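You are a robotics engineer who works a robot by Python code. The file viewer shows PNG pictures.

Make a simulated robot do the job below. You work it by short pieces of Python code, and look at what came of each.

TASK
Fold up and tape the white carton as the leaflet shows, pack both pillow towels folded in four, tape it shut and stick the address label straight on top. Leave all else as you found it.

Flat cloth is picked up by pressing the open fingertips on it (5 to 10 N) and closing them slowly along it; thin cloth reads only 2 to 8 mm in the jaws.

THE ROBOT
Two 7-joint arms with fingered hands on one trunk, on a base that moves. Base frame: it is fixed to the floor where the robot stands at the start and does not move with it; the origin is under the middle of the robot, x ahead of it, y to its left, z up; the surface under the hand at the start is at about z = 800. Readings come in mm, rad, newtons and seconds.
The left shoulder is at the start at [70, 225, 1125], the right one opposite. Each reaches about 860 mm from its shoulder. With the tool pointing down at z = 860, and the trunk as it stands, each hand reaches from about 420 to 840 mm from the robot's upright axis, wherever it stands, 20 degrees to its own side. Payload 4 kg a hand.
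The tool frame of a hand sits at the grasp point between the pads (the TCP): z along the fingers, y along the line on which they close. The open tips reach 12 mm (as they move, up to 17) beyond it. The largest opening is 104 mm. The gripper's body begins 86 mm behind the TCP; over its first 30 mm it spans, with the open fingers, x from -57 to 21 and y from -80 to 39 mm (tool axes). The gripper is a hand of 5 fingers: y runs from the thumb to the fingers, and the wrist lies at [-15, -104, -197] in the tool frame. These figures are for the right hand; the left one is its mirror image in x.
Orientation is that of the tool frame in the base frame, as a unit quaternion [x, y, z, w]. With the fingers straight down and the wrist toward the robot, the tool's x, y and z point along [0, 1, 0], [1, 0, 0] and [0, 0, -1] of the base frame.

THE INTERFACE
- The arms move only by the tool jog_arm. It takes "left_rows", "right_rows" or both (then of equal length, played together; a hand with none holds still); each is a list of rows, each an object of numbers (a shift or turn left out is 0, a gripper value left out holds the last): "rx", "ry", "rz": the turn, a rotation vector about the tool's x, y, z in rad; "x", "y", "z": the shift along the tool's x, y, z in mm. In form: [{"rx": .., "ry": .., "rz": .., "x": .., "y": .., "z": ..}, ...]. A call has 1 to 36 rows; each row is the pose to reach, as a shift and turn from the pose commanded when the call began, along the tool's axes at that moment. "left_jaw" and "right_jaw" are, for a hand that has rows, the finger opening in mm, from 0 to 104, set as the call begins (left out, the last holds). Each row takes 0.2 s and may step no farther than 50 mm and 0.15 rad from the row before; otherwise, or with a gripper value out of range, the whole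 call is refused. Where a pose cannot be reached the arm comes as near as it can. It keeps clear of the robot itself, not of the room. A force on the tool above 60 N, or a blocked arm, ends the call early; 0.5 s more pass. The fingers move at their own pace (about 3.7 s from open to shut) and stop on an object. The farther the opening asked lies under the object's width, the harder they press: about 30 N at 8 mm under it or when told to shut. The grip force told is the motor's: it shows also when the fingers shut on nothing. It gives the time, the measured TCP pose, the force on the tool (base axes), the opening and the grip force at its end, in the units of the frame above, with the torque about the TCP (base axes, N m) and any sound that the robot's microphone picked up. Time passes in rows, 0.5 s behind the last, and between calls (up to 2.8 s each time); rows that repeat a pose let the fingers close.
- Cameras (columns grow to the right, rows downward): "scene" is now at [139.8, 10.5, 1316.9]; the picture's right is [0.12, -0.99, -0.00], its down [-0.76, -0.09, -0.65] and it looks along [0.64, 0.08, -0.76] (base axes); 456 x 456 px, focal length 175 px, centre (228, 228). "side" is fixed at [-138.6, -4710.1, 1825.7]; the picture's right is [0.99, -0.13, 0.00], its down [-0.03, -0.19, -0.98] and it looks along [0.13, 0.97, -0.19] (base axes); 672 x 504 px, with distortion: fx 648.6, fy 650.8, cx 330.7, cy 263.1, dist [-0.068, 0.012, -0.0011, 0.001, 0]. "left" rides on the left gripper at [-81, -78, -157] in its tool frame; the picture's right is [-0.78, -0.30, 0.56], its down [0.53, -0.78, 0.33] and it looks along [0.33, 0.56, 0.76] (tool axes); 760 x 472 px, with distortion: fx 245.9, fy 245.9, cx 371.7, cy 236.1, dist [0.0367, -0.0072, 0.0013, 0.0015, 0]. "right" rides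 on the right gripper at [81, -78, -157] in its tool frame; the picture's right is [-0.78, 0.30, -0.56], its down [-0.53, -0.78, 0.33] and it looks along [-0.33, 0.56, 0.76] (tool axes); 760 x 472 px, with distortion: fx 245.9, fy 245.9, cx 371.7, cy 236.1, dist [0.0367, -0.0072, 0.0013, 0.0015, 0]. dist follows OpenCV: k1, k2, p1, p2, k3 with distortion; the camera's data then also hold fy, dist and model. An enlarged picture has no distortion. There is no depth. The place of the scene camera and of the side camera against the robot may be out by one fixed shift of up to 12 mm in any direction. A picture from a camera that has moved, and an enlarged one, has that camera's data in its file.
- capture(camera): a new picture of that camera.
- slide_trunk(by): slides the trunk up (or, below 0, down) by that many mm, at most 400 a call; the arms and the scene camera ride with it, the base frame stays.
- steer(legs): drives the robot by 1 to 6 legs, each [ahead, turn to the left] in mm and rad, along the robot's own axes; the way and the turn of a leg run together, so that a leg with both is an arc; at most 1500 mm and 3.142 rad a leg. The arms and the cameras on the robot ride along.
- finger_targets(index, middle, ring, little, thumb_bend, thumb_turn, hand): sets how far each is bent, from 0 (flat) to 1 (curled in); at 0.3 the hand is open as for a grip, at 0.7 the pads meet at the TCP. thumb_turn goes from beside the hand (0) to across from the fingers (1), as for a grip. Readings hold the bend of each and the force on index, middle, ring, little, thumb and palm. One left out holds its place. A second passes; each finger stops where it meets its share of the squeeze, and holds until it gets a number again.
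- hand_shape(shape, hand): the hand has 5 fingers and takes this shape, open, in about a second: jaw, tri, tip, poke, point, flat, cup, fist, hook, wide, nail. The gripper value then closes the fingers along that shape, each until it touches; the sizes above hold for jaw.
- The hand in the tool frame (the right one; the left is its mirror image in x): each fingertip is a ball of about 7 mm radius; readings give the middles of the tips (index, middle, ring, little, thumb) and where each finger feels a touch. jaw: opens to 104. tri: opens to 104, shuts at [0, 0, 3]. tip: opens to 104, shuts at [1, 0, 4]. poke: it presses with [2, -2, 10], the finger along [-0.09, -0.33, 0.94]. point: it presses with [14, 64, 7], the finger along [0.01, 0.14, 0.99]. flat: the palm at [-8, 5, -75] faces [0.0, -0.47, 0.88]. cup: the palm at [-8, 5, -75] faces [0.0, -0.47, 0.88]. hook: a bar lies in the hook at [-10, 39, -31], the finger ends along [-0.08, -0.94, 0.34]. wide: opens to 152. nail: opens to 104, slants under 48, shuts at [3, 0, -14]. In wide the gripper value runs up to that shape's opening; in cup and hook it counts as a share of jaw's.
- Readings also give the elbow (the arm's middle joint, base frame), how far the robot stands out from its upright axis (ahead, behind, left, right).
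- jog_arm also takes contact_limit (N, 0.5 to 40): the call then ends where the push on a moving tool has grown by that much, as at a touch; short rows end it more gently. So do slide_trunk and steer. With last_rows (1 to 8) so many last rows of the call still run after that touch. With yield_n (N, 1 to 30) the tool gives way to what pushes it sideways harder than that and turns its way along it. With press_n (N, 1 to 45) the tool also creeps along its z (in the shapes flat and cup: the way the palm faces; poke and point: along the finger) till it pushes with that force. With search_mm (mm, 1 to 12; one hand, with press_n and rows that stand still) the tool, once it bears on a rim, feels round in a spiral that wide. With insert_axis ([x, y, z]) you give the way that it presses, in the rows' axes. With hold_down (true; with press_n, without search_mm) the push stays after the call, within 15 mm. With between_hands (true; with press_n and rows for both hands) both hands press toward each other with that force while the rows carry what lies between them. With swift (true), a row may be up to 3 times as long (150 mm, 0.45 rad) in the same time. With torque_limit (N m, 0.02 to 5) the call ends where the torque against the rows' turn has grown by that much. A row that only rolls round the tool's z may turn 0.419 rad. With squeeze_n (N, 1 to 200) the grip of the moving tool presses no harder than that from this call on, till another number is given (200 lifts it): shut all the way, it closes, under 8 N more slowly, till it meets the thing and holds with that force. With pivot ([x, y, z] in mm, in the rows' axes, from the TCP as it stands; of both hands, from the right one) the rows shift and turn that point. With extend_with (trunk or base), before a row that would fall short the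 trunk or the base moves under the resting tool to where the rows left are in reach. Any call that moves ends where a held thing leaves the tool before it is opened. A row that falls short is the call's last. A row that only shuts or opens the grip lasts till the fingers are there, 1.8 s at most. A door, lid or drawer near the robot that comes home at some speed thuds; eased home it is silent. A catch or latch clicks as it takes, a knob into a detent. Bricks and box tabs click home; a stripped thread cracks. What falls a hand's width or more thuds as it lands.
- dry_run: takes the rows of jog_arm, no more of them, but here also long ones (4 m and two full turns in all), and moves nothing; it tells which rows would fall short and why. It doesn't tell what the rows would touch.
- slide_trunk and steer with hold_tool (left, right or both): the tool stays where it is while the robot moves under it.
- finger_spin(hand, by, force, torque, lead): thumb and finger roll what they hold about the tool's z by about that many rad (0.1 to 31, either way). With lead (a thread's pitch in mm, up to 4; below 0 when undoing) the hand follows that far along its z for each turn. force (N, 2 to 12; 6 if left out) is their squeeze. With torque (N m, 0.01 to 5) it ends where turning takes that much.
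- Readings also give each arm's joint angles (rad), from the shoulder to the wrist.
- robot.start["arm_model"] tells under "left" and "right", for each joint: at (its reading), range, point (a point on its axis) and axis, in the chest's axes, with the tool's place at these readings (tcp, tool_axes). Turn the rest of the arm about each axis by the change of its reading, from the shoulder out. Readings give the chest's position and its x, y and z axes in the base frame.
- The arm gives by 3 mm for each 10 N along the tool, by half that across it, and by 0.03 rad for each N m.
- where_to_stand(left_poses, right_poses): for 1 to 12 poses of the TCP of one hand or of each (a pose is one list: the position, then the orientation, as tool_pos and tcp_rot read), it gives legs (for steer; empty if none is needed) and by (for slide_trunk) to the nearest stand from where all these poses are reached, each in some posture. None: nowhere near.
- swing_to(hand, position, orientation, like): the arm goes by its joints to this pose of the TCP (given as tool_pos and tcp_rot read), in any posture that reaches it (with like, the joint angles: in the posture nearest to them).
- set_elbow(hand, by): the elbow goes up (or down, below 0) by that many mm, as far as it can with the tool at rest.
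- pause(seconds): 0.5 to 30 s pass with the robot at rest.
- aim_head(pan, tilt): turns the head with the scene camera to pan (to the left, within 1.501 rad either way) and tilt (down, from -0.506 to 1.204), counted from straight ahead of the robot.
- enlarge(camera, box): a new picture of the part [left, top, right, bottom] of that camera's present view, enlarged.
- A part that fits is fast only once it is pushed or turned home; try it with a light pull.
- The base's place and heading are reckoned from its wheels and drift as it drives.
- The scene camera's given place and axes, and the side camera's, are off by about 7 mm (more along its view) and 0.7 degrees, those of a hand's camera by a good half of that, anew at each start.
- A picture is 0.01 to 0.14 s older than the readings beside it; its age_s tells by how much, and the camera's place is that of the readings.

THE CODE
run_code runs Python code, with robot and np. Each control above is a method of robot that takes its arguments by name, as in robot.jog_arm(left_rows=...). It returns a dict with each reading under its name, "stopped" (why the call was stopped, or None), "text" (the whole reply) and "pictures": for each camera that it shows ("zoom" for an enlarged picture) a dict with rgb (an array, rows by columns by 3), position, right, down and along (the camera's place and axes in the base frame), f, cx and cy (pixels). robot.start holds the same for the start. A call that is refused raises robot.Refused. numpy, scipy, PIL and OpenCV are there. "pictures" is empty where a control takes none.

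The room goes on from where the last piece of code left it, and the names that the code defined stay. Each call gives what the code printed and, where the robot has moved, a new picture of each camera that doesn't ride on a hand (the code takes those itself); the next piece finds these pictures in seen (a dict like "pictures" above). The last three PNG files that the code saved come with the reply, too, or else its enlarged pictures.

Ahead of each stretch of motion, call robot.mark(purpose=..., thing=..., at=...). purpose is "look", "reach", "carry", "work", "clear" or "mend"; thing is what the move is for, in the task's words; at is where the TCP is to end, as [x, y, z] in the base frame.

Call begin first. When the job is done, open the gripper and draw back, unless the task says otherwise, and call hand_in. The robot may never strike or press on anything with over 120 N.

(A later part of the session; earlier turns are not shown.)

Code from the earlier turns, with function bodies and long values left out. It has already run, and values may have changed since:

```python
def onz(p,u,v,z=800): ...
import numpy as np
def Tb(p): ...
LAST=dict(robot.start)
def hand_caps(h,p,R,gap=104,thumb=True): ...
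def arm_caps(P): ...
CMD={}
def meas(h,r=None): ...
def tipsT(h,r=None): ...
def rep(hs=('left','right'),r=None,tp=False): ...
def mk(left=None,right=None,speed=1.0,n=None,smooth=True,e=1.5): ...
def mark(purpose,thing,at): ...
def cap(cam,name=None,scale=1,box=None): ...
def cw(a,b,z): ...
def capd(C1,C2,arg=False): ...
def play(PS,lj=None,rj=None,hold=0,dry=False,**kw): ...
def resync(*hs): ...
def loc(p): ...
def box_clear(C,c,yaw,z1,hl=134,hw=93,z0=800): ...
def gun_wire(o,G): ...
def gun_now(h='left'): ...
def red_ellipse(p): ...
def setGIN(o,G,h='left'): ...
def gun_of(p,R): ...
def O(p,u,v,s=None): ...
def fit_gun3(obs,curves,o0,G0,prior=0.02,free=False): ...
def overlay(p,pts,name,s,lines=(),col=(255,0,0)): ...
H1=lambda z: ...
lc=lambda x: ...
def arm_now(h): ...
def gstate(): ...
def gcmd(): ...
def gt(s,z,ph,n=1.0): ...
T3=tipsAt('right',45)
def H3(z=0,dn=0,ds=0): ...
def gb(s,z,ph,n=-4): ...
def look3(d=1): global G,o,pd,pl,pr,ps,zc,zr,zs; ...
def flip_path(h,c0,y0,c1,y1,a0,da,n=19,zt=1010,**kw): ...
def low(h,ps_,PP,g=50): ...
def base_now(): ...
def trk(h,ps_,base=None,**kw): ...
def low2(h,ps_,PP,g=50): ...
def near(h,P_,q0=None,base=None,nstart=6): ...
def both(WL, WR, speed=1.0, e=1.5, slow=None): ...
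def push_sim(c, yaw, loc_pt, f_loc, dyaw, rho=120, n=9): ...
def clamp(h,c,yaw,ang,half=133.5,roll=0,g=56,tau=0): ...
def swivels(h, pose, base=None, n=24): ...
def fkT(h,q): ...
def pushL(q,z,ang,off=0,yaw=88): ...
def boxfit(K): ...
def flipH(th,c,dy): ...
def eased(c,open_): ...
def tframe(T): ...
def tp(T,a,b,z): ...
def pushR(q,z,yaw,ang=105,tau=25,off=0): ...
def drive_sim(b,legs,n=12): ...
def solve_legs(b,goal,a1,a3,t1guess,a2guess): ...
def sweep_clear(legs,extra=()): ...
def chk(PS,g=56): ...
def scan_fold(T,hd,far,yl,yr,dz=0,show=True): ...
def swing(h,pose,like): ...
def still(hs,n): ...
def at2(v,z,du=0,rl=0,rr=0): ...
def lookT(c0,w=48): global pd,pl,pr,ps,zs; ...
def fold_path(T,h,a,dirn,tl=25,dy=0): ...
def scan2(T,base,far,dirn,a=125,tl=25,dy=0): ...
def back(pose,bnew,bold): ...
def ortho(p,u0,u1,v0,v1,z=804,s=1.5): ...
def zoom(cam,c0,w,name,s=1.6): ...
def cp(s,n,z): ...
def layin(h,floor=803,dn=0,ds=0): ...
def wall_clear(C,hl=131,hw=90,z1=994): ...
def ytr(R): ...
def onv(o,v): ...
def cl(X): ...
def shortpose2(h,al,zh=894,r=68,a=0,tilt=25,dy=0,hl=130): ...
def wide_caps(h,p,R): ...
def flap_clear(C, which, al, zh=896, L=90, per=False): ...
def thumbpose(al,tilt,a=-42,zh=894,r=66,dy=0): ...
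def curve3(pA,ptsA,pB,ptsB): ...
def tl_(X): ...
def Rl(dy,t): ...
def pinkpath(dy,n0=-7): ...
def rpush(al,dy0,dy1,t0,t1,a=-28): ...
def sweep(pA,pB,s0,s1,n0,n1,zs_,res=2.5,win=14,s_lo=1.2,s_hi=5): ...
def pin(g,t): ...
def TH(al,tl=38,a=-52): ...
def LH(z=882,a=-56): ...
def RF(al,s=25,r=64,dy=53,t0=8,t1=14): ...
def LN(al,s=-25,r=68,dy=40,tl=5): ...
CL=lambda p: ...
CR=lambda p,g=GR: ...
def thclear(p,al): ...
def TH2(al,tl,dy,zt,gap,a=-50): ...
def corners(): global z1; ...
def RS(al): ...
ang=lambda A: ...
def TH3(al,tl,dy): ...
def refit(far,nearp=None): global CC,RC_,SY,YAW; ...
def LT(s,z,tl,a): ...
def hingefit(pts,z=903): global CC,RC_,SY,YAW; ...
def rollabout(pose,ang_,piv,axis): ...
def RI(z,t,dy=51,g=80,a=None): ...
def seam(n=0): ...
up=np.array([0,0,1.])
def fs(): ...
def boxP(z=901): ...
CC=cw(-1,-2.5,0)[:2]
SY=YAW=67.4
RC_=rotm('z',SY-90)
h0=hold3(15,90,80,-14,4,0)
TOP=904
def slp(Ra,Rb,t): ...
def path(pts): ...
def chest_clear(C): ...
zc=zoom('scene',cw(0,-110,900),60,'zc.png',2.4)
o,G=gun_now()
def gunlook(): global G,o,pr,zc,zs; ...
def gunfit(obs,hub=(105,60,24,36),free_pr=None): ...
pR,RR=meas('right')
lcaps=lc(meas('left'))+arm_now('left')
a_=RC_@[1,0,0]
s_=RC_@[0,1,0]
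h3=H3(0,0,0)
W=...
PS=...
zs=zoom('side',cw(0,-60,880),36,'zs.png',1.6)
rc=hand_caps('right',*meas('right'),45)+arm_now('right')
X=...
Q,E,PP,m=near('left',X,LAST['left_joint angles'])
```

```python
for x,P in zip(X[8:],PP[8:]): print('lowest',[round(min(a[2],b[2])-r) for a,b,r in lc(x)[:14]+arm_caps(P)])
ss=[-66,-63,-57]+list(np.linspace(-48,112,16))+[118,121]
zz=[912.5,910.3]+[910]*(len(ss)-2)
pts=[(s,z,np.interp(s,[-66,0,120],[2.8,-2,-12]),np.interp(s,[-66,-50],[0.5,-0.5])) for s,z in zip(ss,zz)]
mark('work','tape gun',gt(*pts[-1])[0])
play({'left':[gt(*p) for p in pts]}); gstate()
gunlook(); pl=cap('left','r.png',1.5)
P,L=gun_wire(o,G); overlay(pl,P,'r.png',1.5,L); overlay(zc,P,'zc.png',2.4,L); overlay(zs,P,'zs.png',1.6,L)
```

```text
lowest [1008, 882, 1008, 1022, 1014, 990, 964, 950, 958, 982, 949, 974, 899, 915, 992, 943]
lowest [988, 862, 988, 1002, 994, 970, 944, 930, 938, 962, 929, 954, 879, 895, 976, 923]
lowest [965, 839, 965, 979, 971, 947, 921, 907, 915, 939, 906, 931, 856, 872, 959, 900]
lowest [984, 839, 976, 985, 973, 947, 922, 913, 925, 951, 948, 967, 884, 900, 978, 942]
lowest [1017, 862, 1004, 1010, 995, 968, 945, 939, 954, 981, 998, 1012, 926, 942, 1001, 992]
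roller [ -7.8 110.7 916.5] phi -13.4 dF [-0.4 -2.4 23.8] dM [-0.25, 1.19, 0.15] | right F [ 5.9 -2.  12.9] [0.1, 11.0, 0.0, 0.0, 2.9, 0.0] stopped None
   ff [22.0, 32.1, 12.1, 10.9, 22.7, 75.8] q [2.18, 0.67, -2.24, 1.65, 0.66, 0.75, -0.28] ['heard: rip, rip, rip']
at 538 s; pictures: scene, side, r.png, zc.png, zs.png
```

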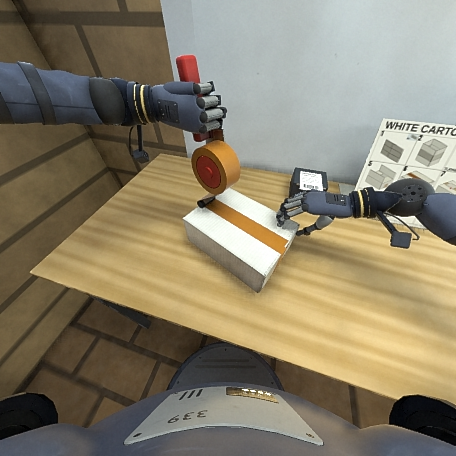

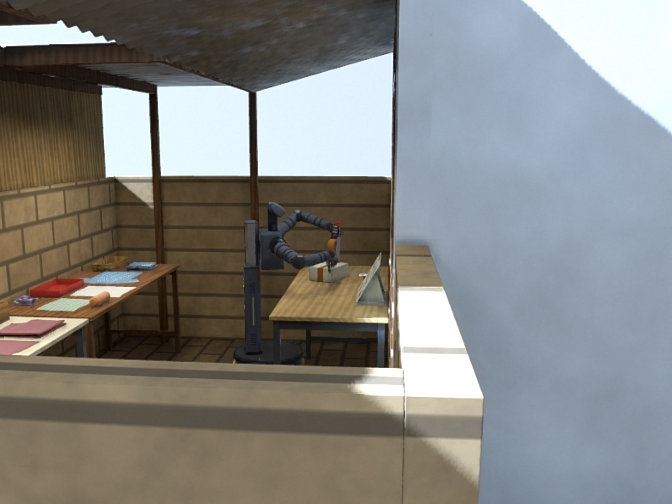

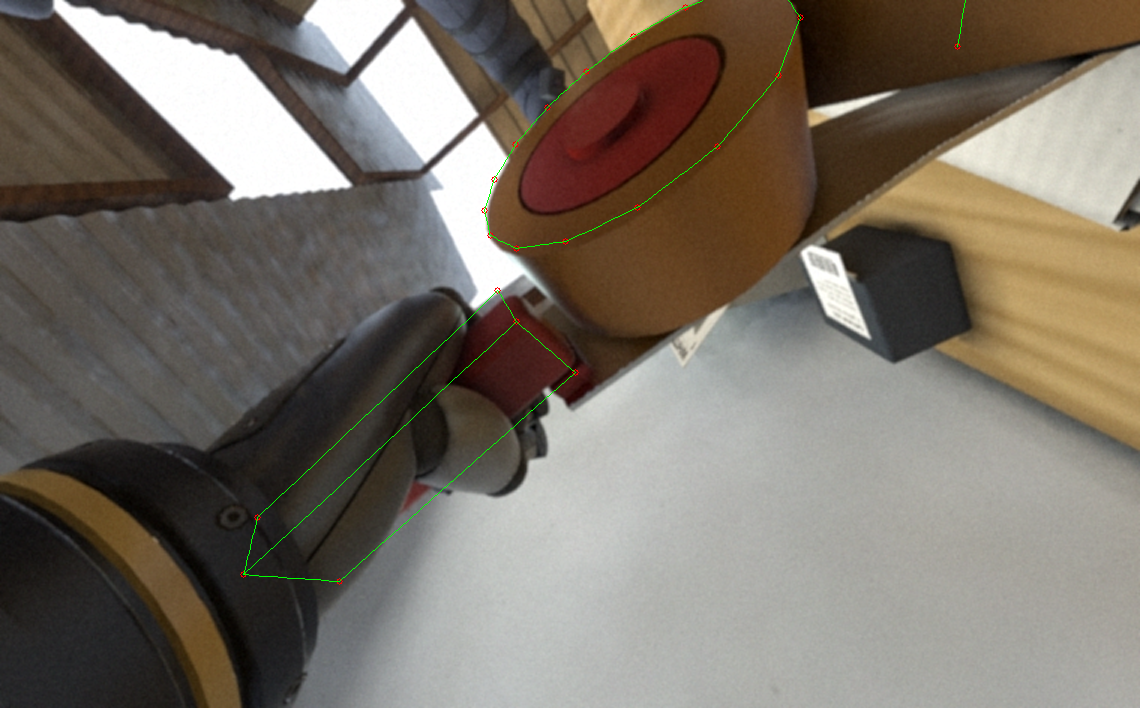

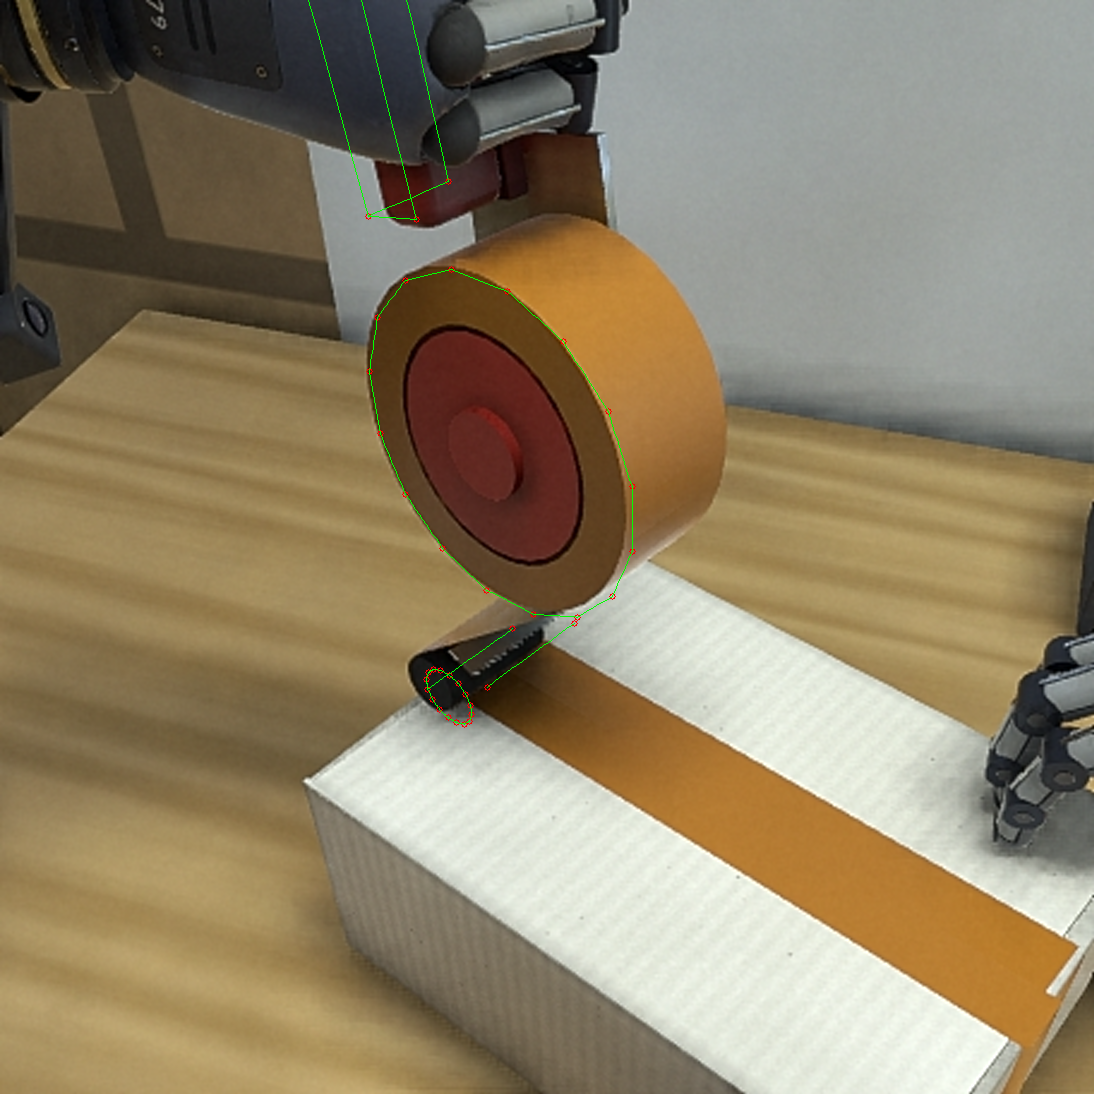

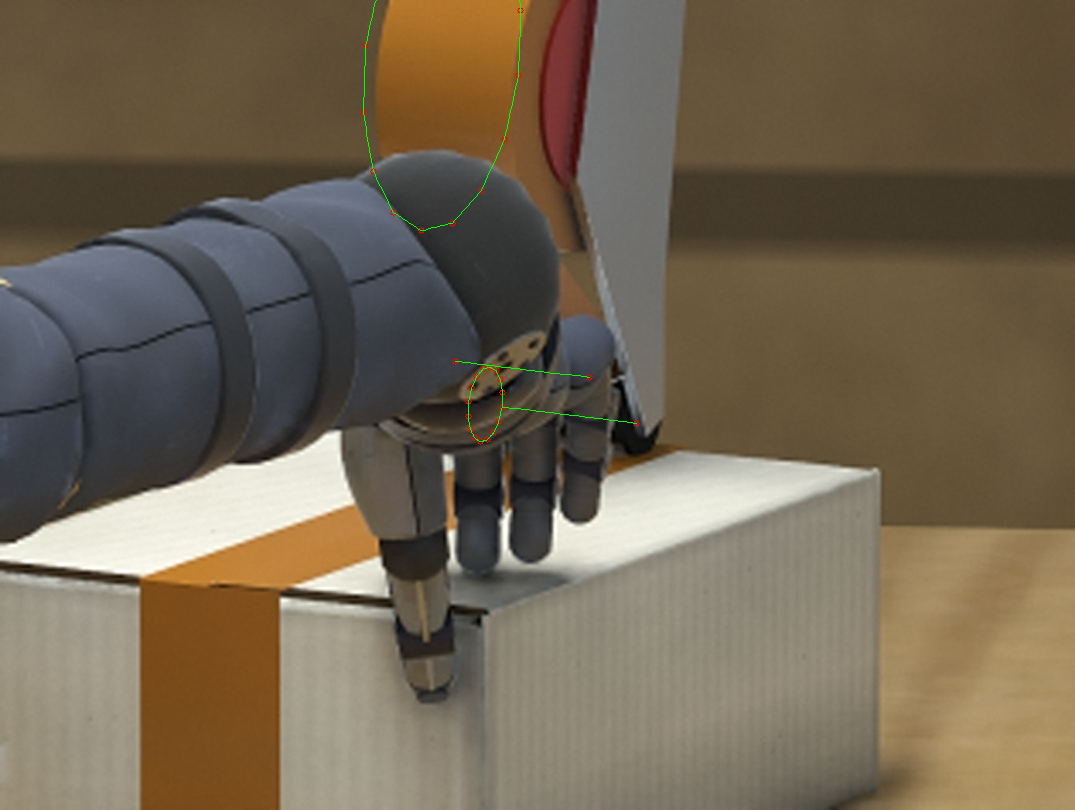

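```python
pts=[(123,912.5,-15),(127,913.5,-20),(133,914,-26),(140,914,-32),(146,912,-38),(150,907,-44),(151,900,-50),(150,893,-54),(149,890,-55)]
PS={'left':[gt(s,z,ph,-1) for s,z,ph in pts]}
ok=chk(PS,30)
if ok:
    mark('work','tape gun',PS['left'][-1][0])
    play(PS,hold=1); gstate(); print(gcmd())
gunlook()
P,L=gun_wire(o,G); Pb,Lb=boxP(903); PA=np.vstack([P,Pb]); LA=L+[(a+len(P),b+len(P)) for a,b in Lb]
pl=cap('left'); overlay(pl,PA,'r.png',1.5,LA); overlay(zc,PA,'zc.png',2.4,LA); overlay(zs,PA,'zs.png',1.6,LA)
```

```text
left err 0.1 m 0.48 low (86, 8, 2) [1.34, 0.69, -1.46, 1.0, 0.45, 1.19, 0.19]
dry 9 rows: every row is in reach
roller [ -1.6 144.3 882.5] phi -55.7 dF [ 1.2  1.7 -0.1] dM [-0.01, -0.04, -0.2] | right F [ 3.1 -4.8 13.5] [0.0, 12.8, 0.1, 0.0, 4.6, 0.1] stopped None
   ff [20.5, 30.9, 12.1, 11.8, 27.4, 60.1] q [1.6, 0.66, -2.06, 1.02, 0.93, 1.34, -0.02] []
(array([ -1., 149., 890.]), np.float64(-55.0))
at 541 s; pictures: scene, side, r.png, zc.png, zs.png
```

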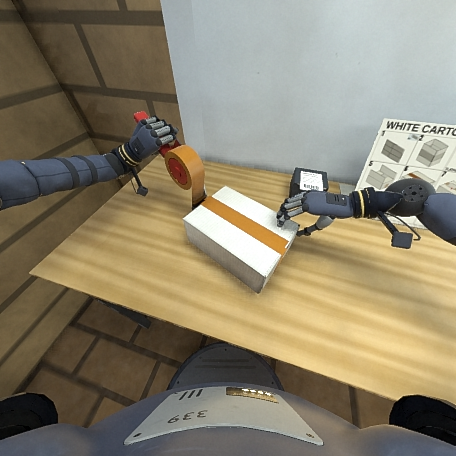

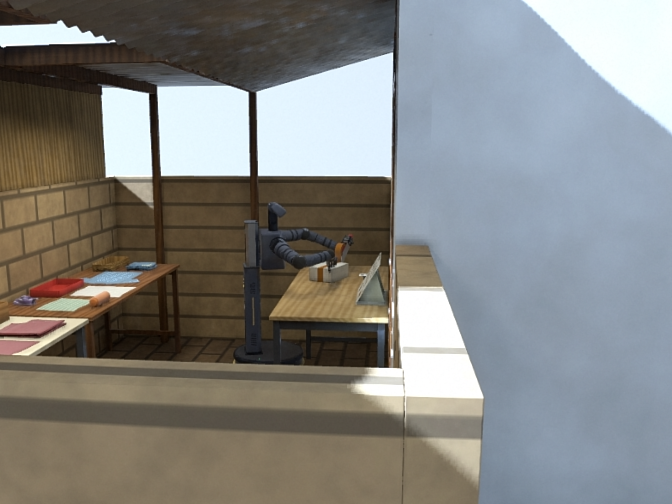

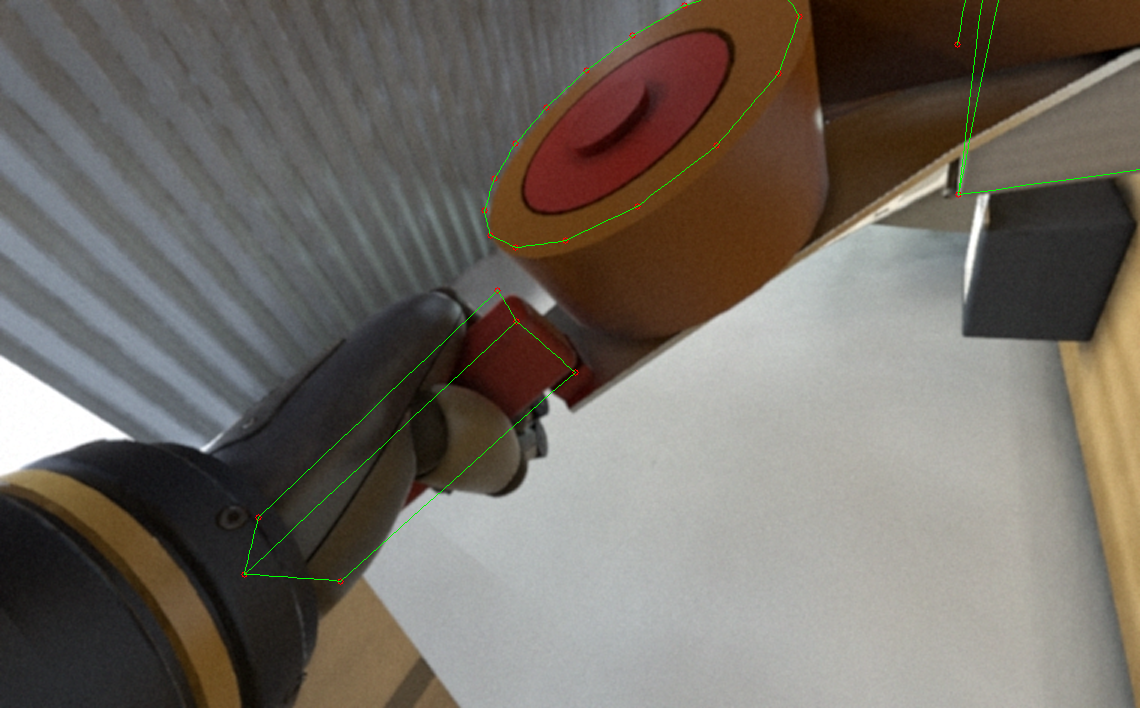

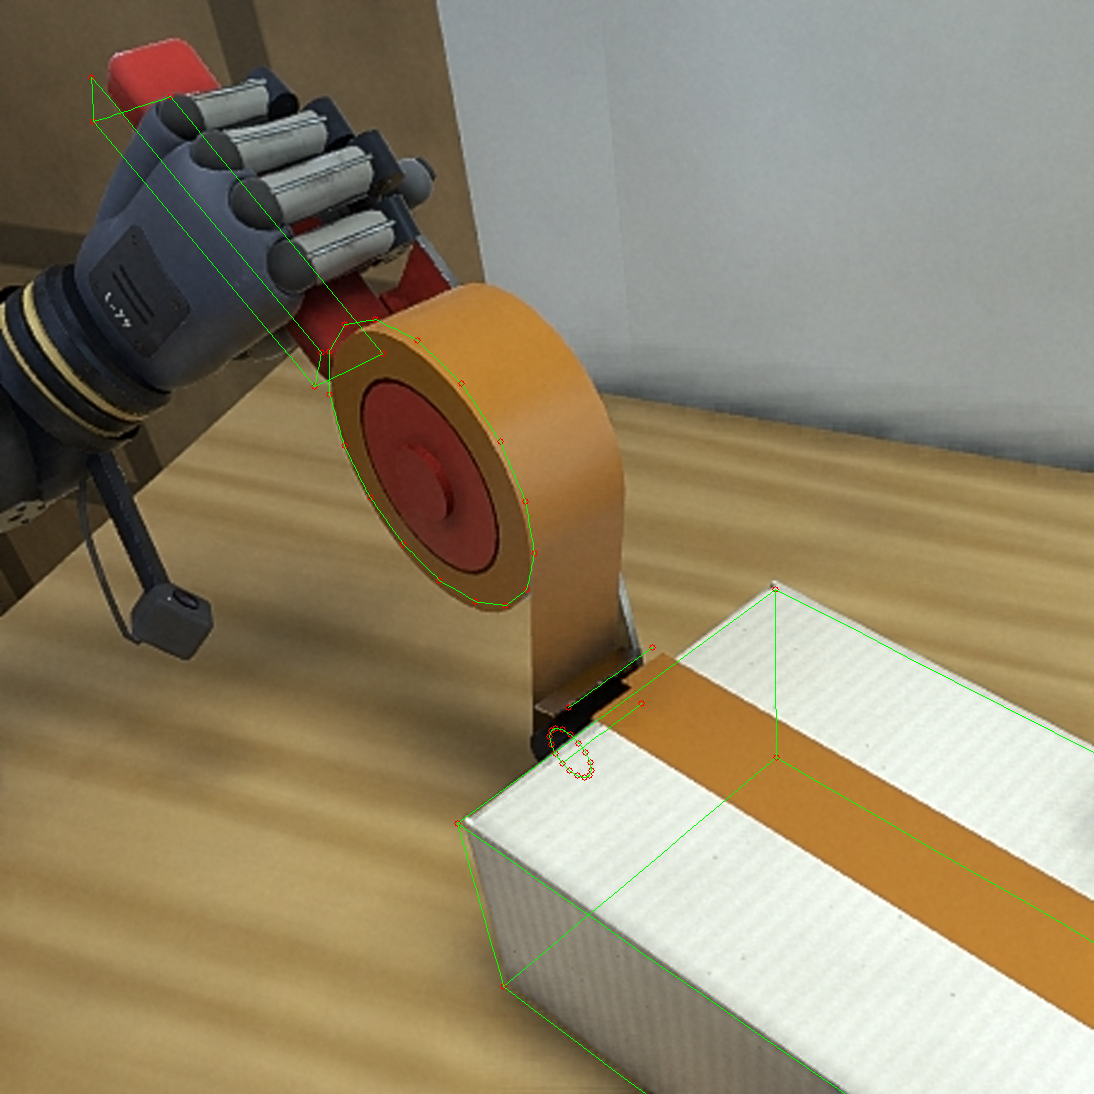

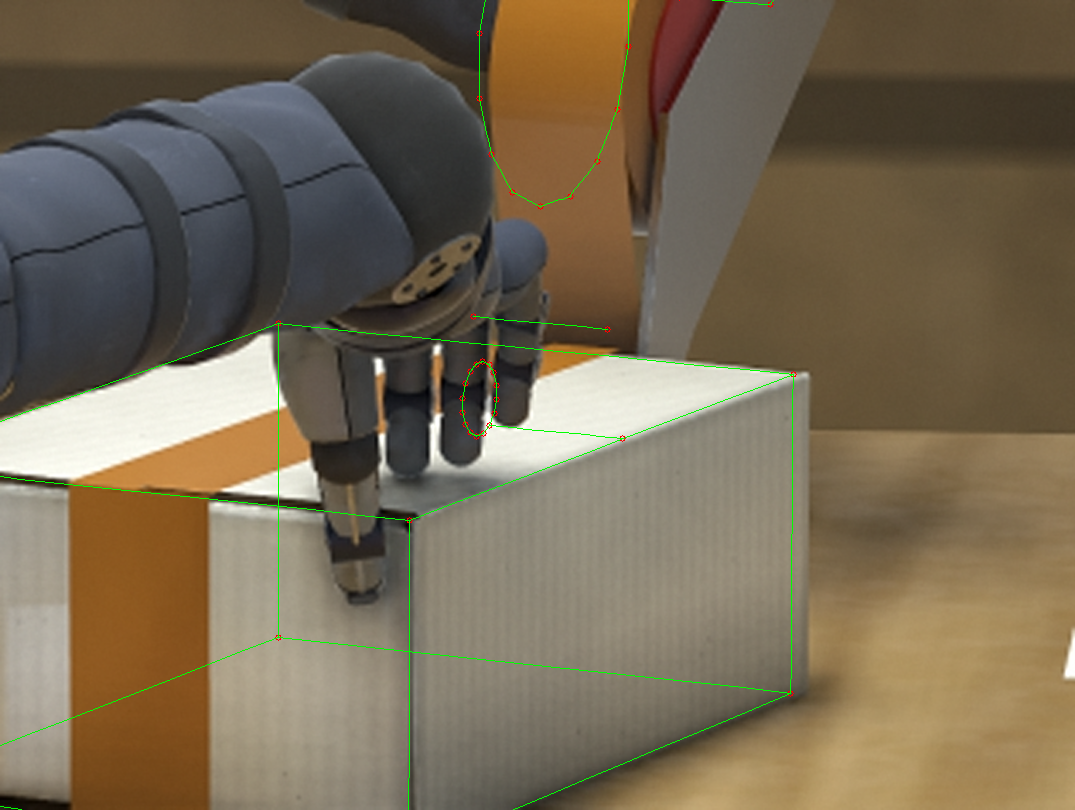

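```python
resync('left')
zb=zoom('scene',cw(0,140,895),28,'zb.png',2.4)
c,e=red_ellipse(zc); print(e)
cl_,el=red_ellipse(pl); print(el)
```

```text
((178.6198272705078, 197.9394073486328), (37.519290924072266, 86.07444763183594), 149.64047241210938)
((416.1604309082031, 82.52983856201172), (62.41930389404297, 169.85252380371094), 50.66729736328125)
at 541 s; pictures: zb.png
```

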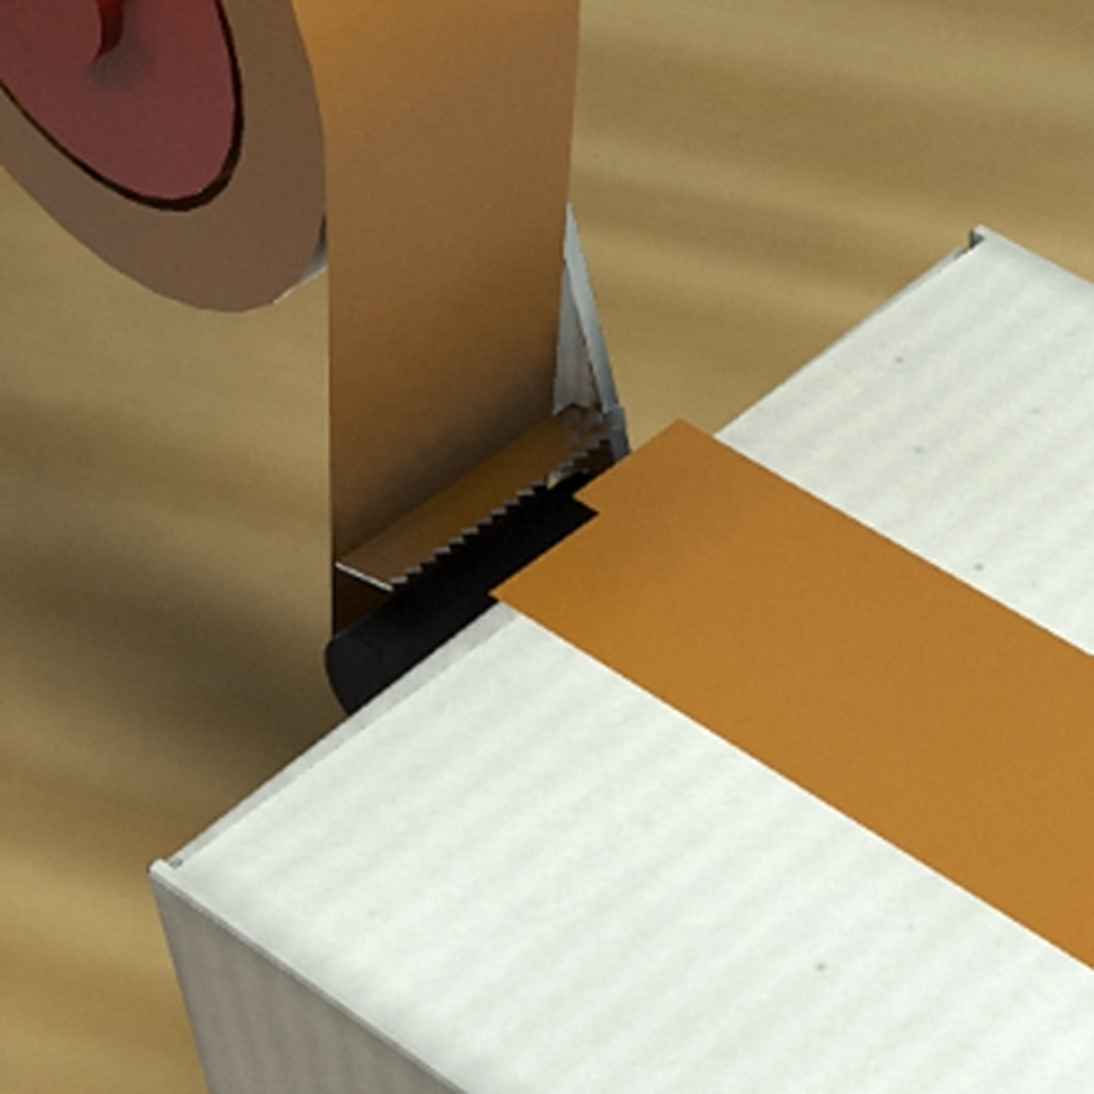

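```python
o,G=gun_now()
obs=[(zb,(11.5,27.5,24),(392,588)),(zb,(11.5,27.5,-24),(610,441))]
edge=np.array([O(zb,*p)[1:] for p in ((327,660),(333,640),(345,630),(332,690),(347,712))])
cv=[(zc,(105,60,24,36),c[::6]),(zb,(0,0,25,12),edge)]
for extra in ([],[(pl,(105,60,24,36),cl_[::12])]):
    o2,G2,x,r1,r2=fit_gun3(obs,cv+extra,o,G,prior=0.05)
    l=RC_.T@G2; print(loc(o2).round(1),'phi',round(np.degrees(np.arctan2(l[1,0],-l[2,0])),1),l.round(3).tolist(),x,r1,r2)
print('corners',loc(onz(*O(zb,152,868),903)).round(1),loc(onz(*O(zb,978,228),903)).round(1),'tape',loc(onz(*O(zb,513,609),904)).round(1),loc(onz(*O(zb,716,436),904)).round(1))
P,L=gun_wire(o2,G2); overlay(zb,P,'zb.png',2.4,L); overlay(zs,P,'zs.png',1.6,L); overlay(zc,P,'zc.png',2.4,L)
```

```text
[ -1.1 157.5 870.4] phi -52.7 [[-0.033, -0.002, -0.999], [-0.795, -0.607, 0.027], [-0.606, 0.795, 0.018]] [  5.8   0.   -2.5   5.6  11.9 -12.1] [0.9 2. ] 1.2
[ -4.1 153.3 875.3] phi -52.2 [[-0.026, -0.002, -1.0], [-0.79, -0.613, 0.022], [-0.613, 0.79, 0.014]] [ 6.4 -0.7 -2.   1.1  9.3 -7.2] [0.9 2.8] 2.0
corners [-89.  130.6 903. ] [ 95.8 135.7 903. ] tape [-20.4 128.6 904. ] [ 27.8 132.2 904. ]
at 541 s; pictures: zb.png, zs.png, zc.png
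```

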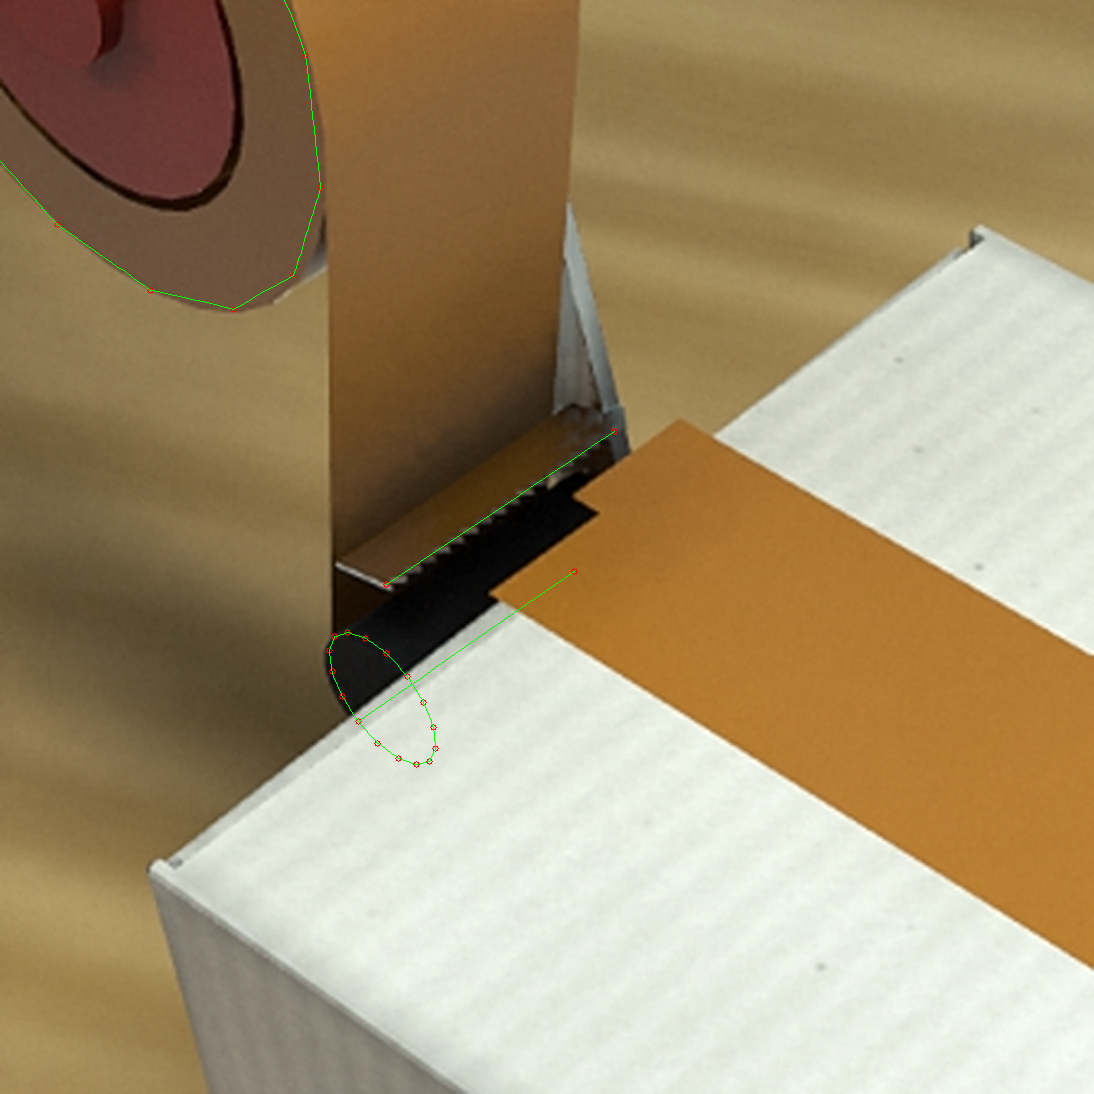

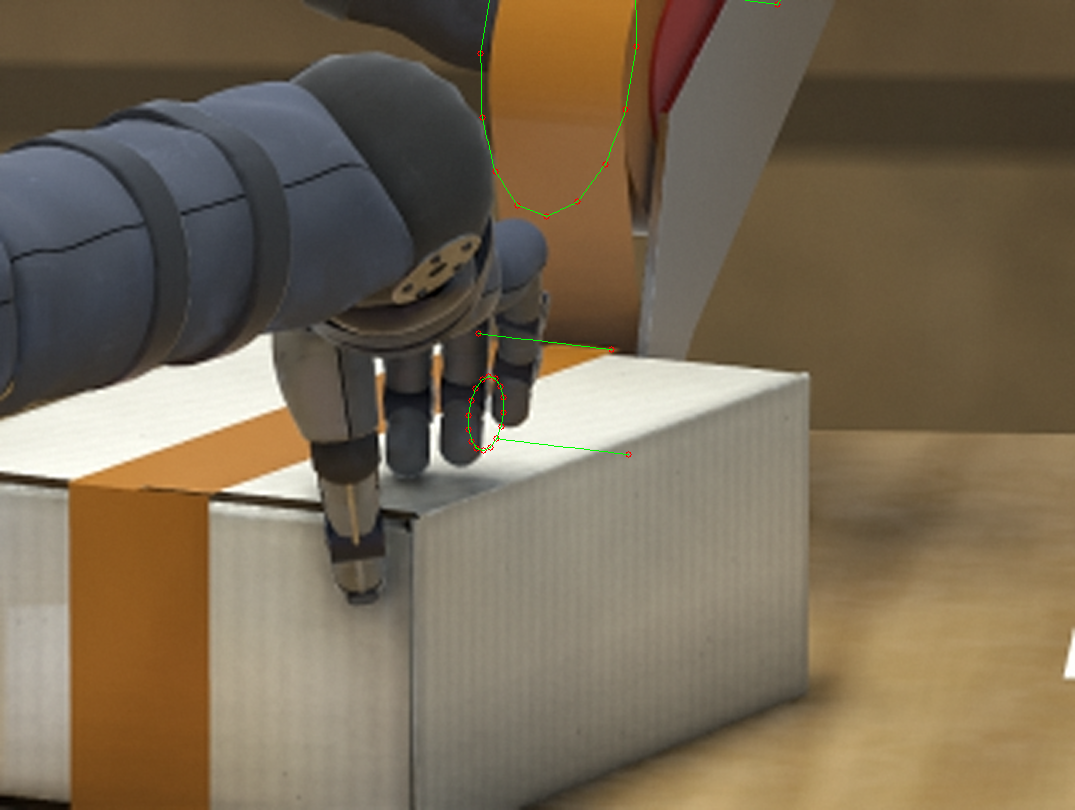

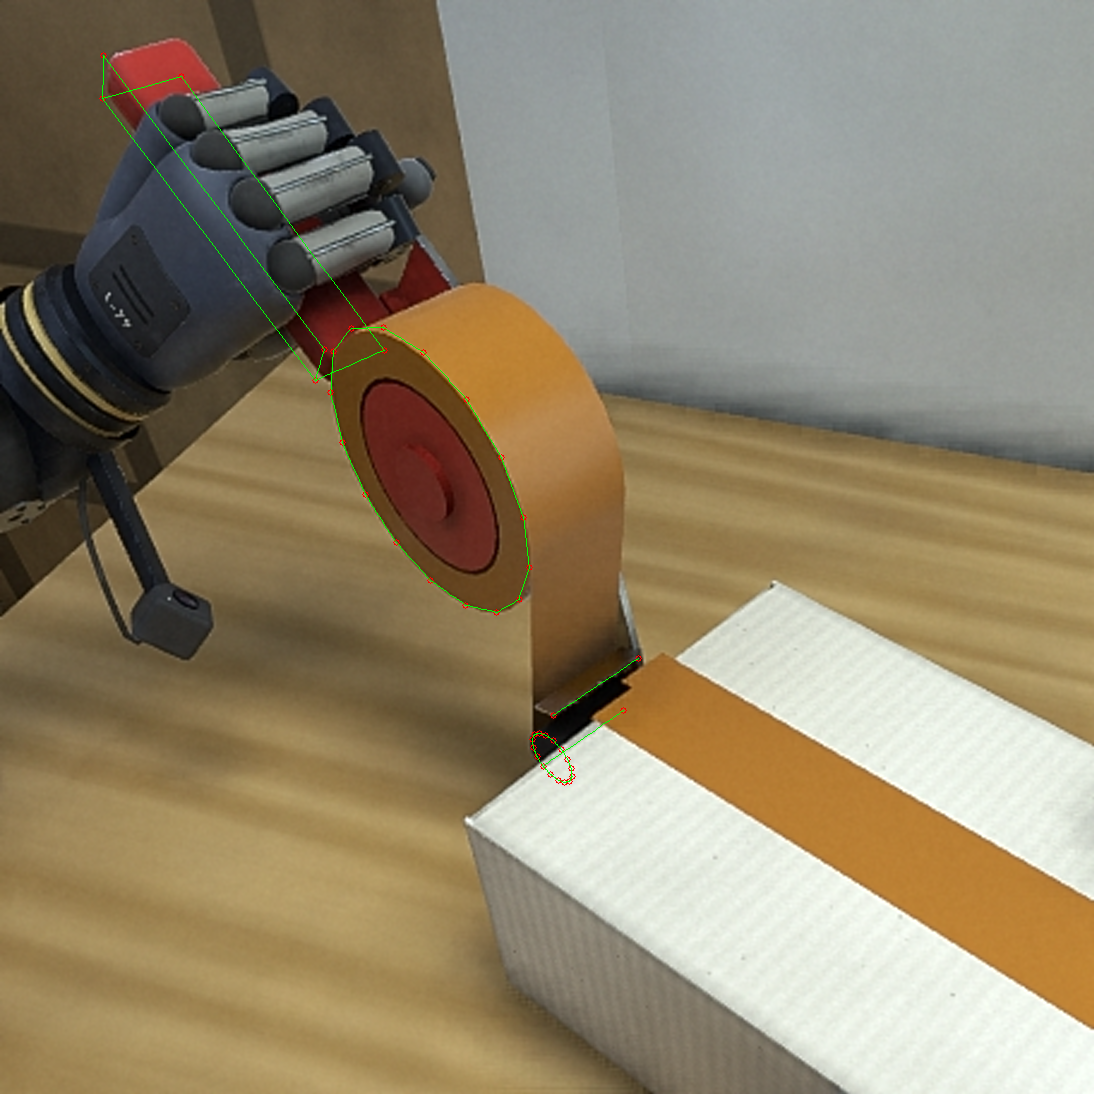

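```python
setGIN(cw(-3,154.5,874),G2); print(gcmd())
F0=Tb(LAST['left_contact_force']); M0=Tb(LAST['left_wrist_torque'])
pts=[(153,881,-54,-1),(149,887,-55,1.5),(144,889,-56,2.5),(140,889,-56,2.5),(137,889,-56,2.5),(134,889,-56,2.5)]
mark('work','tape gun',gt(*pts[-1])[0])
play({'left':[gt(*p) for p in pts]},hold=1); gstate()
zb=zoom('scene',cw(0,140,895),28,'zb.png',2.4)
```

```text
(array([ -3. , 154.5, 874. ]), np.float64(-52.2))
roller [  1.9 141.4 886.8] phi -54.7 dF [-0.1 10.2  2.7] dM [0.9, 0.22, -0.56] | right F [ 2.6 -6.2 13.8] [0.0, 12.5, 0.2, 0.0, 6.0, 0.0] stopped None
   ff [20.2, 30.5, 11.3, 11.2, 30.5, 54.7] q [1.59, 0.68, -2.03, 1.1, 0.96, 1.3, -0.06] ['heard: rip']
at 543 s; pictures: scene, side, zb.png
```

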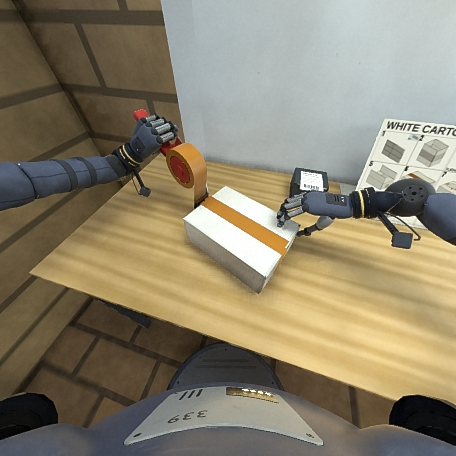

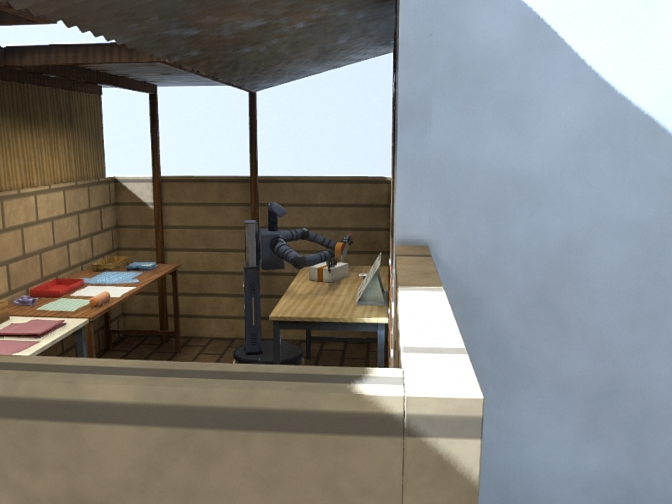

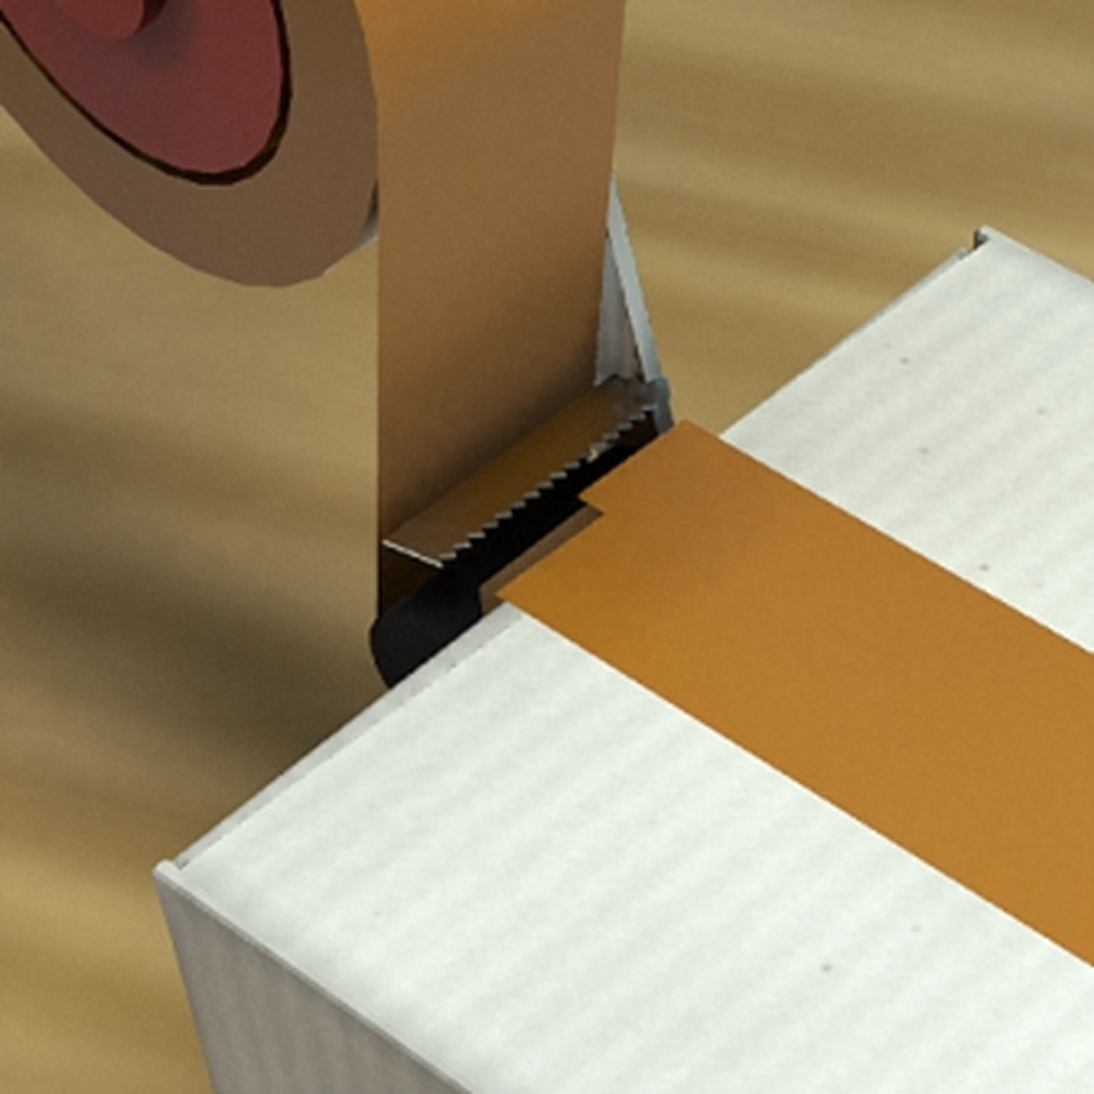

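```python
pts=[(135.5,z,-56,2.5) for z in (883,876,869,862,857,855)]
mark('work','tape gun',gt(*pts[-1])[0])
play({'left':[gt(*p) for p in pts]},hold=1); gstate()
gunlook(); pl=cap('left')
P,L=gun_wire(o,G); Pb,Lb=boxP(903); PA=np.vstack([P,Pb]); LA=L+[(a+len(P),b+len(P)) for a,b in Lb]
overlay(pl,PA,'r.png',1.5,LA); overlay(zc,PA,'zc.png',2.4,LA); overlay(zs,PA,'zs.png',1.6,LA)
```

```text
roller [  1.6 141.6 853.8] phi -54.8 dF [-3.   5.9  3. ] dM [0.57, 0.44, -0.05] | right F [ 2.1 -5.8 13.5] [0.0, 13.2, 0.0, 0.0, 5.6, 0.0] stopped None
   ff [19.8, 30.5, 11.4, 11.6, 29.8, 54.6] q [1.52, 0.66, -2.01, 1.04, 0.95, 1.34, -0.08] ['heard: rip, snap, rip']
at 544 s; pictures: scene, side, r.png, zc.png, zs.png
```

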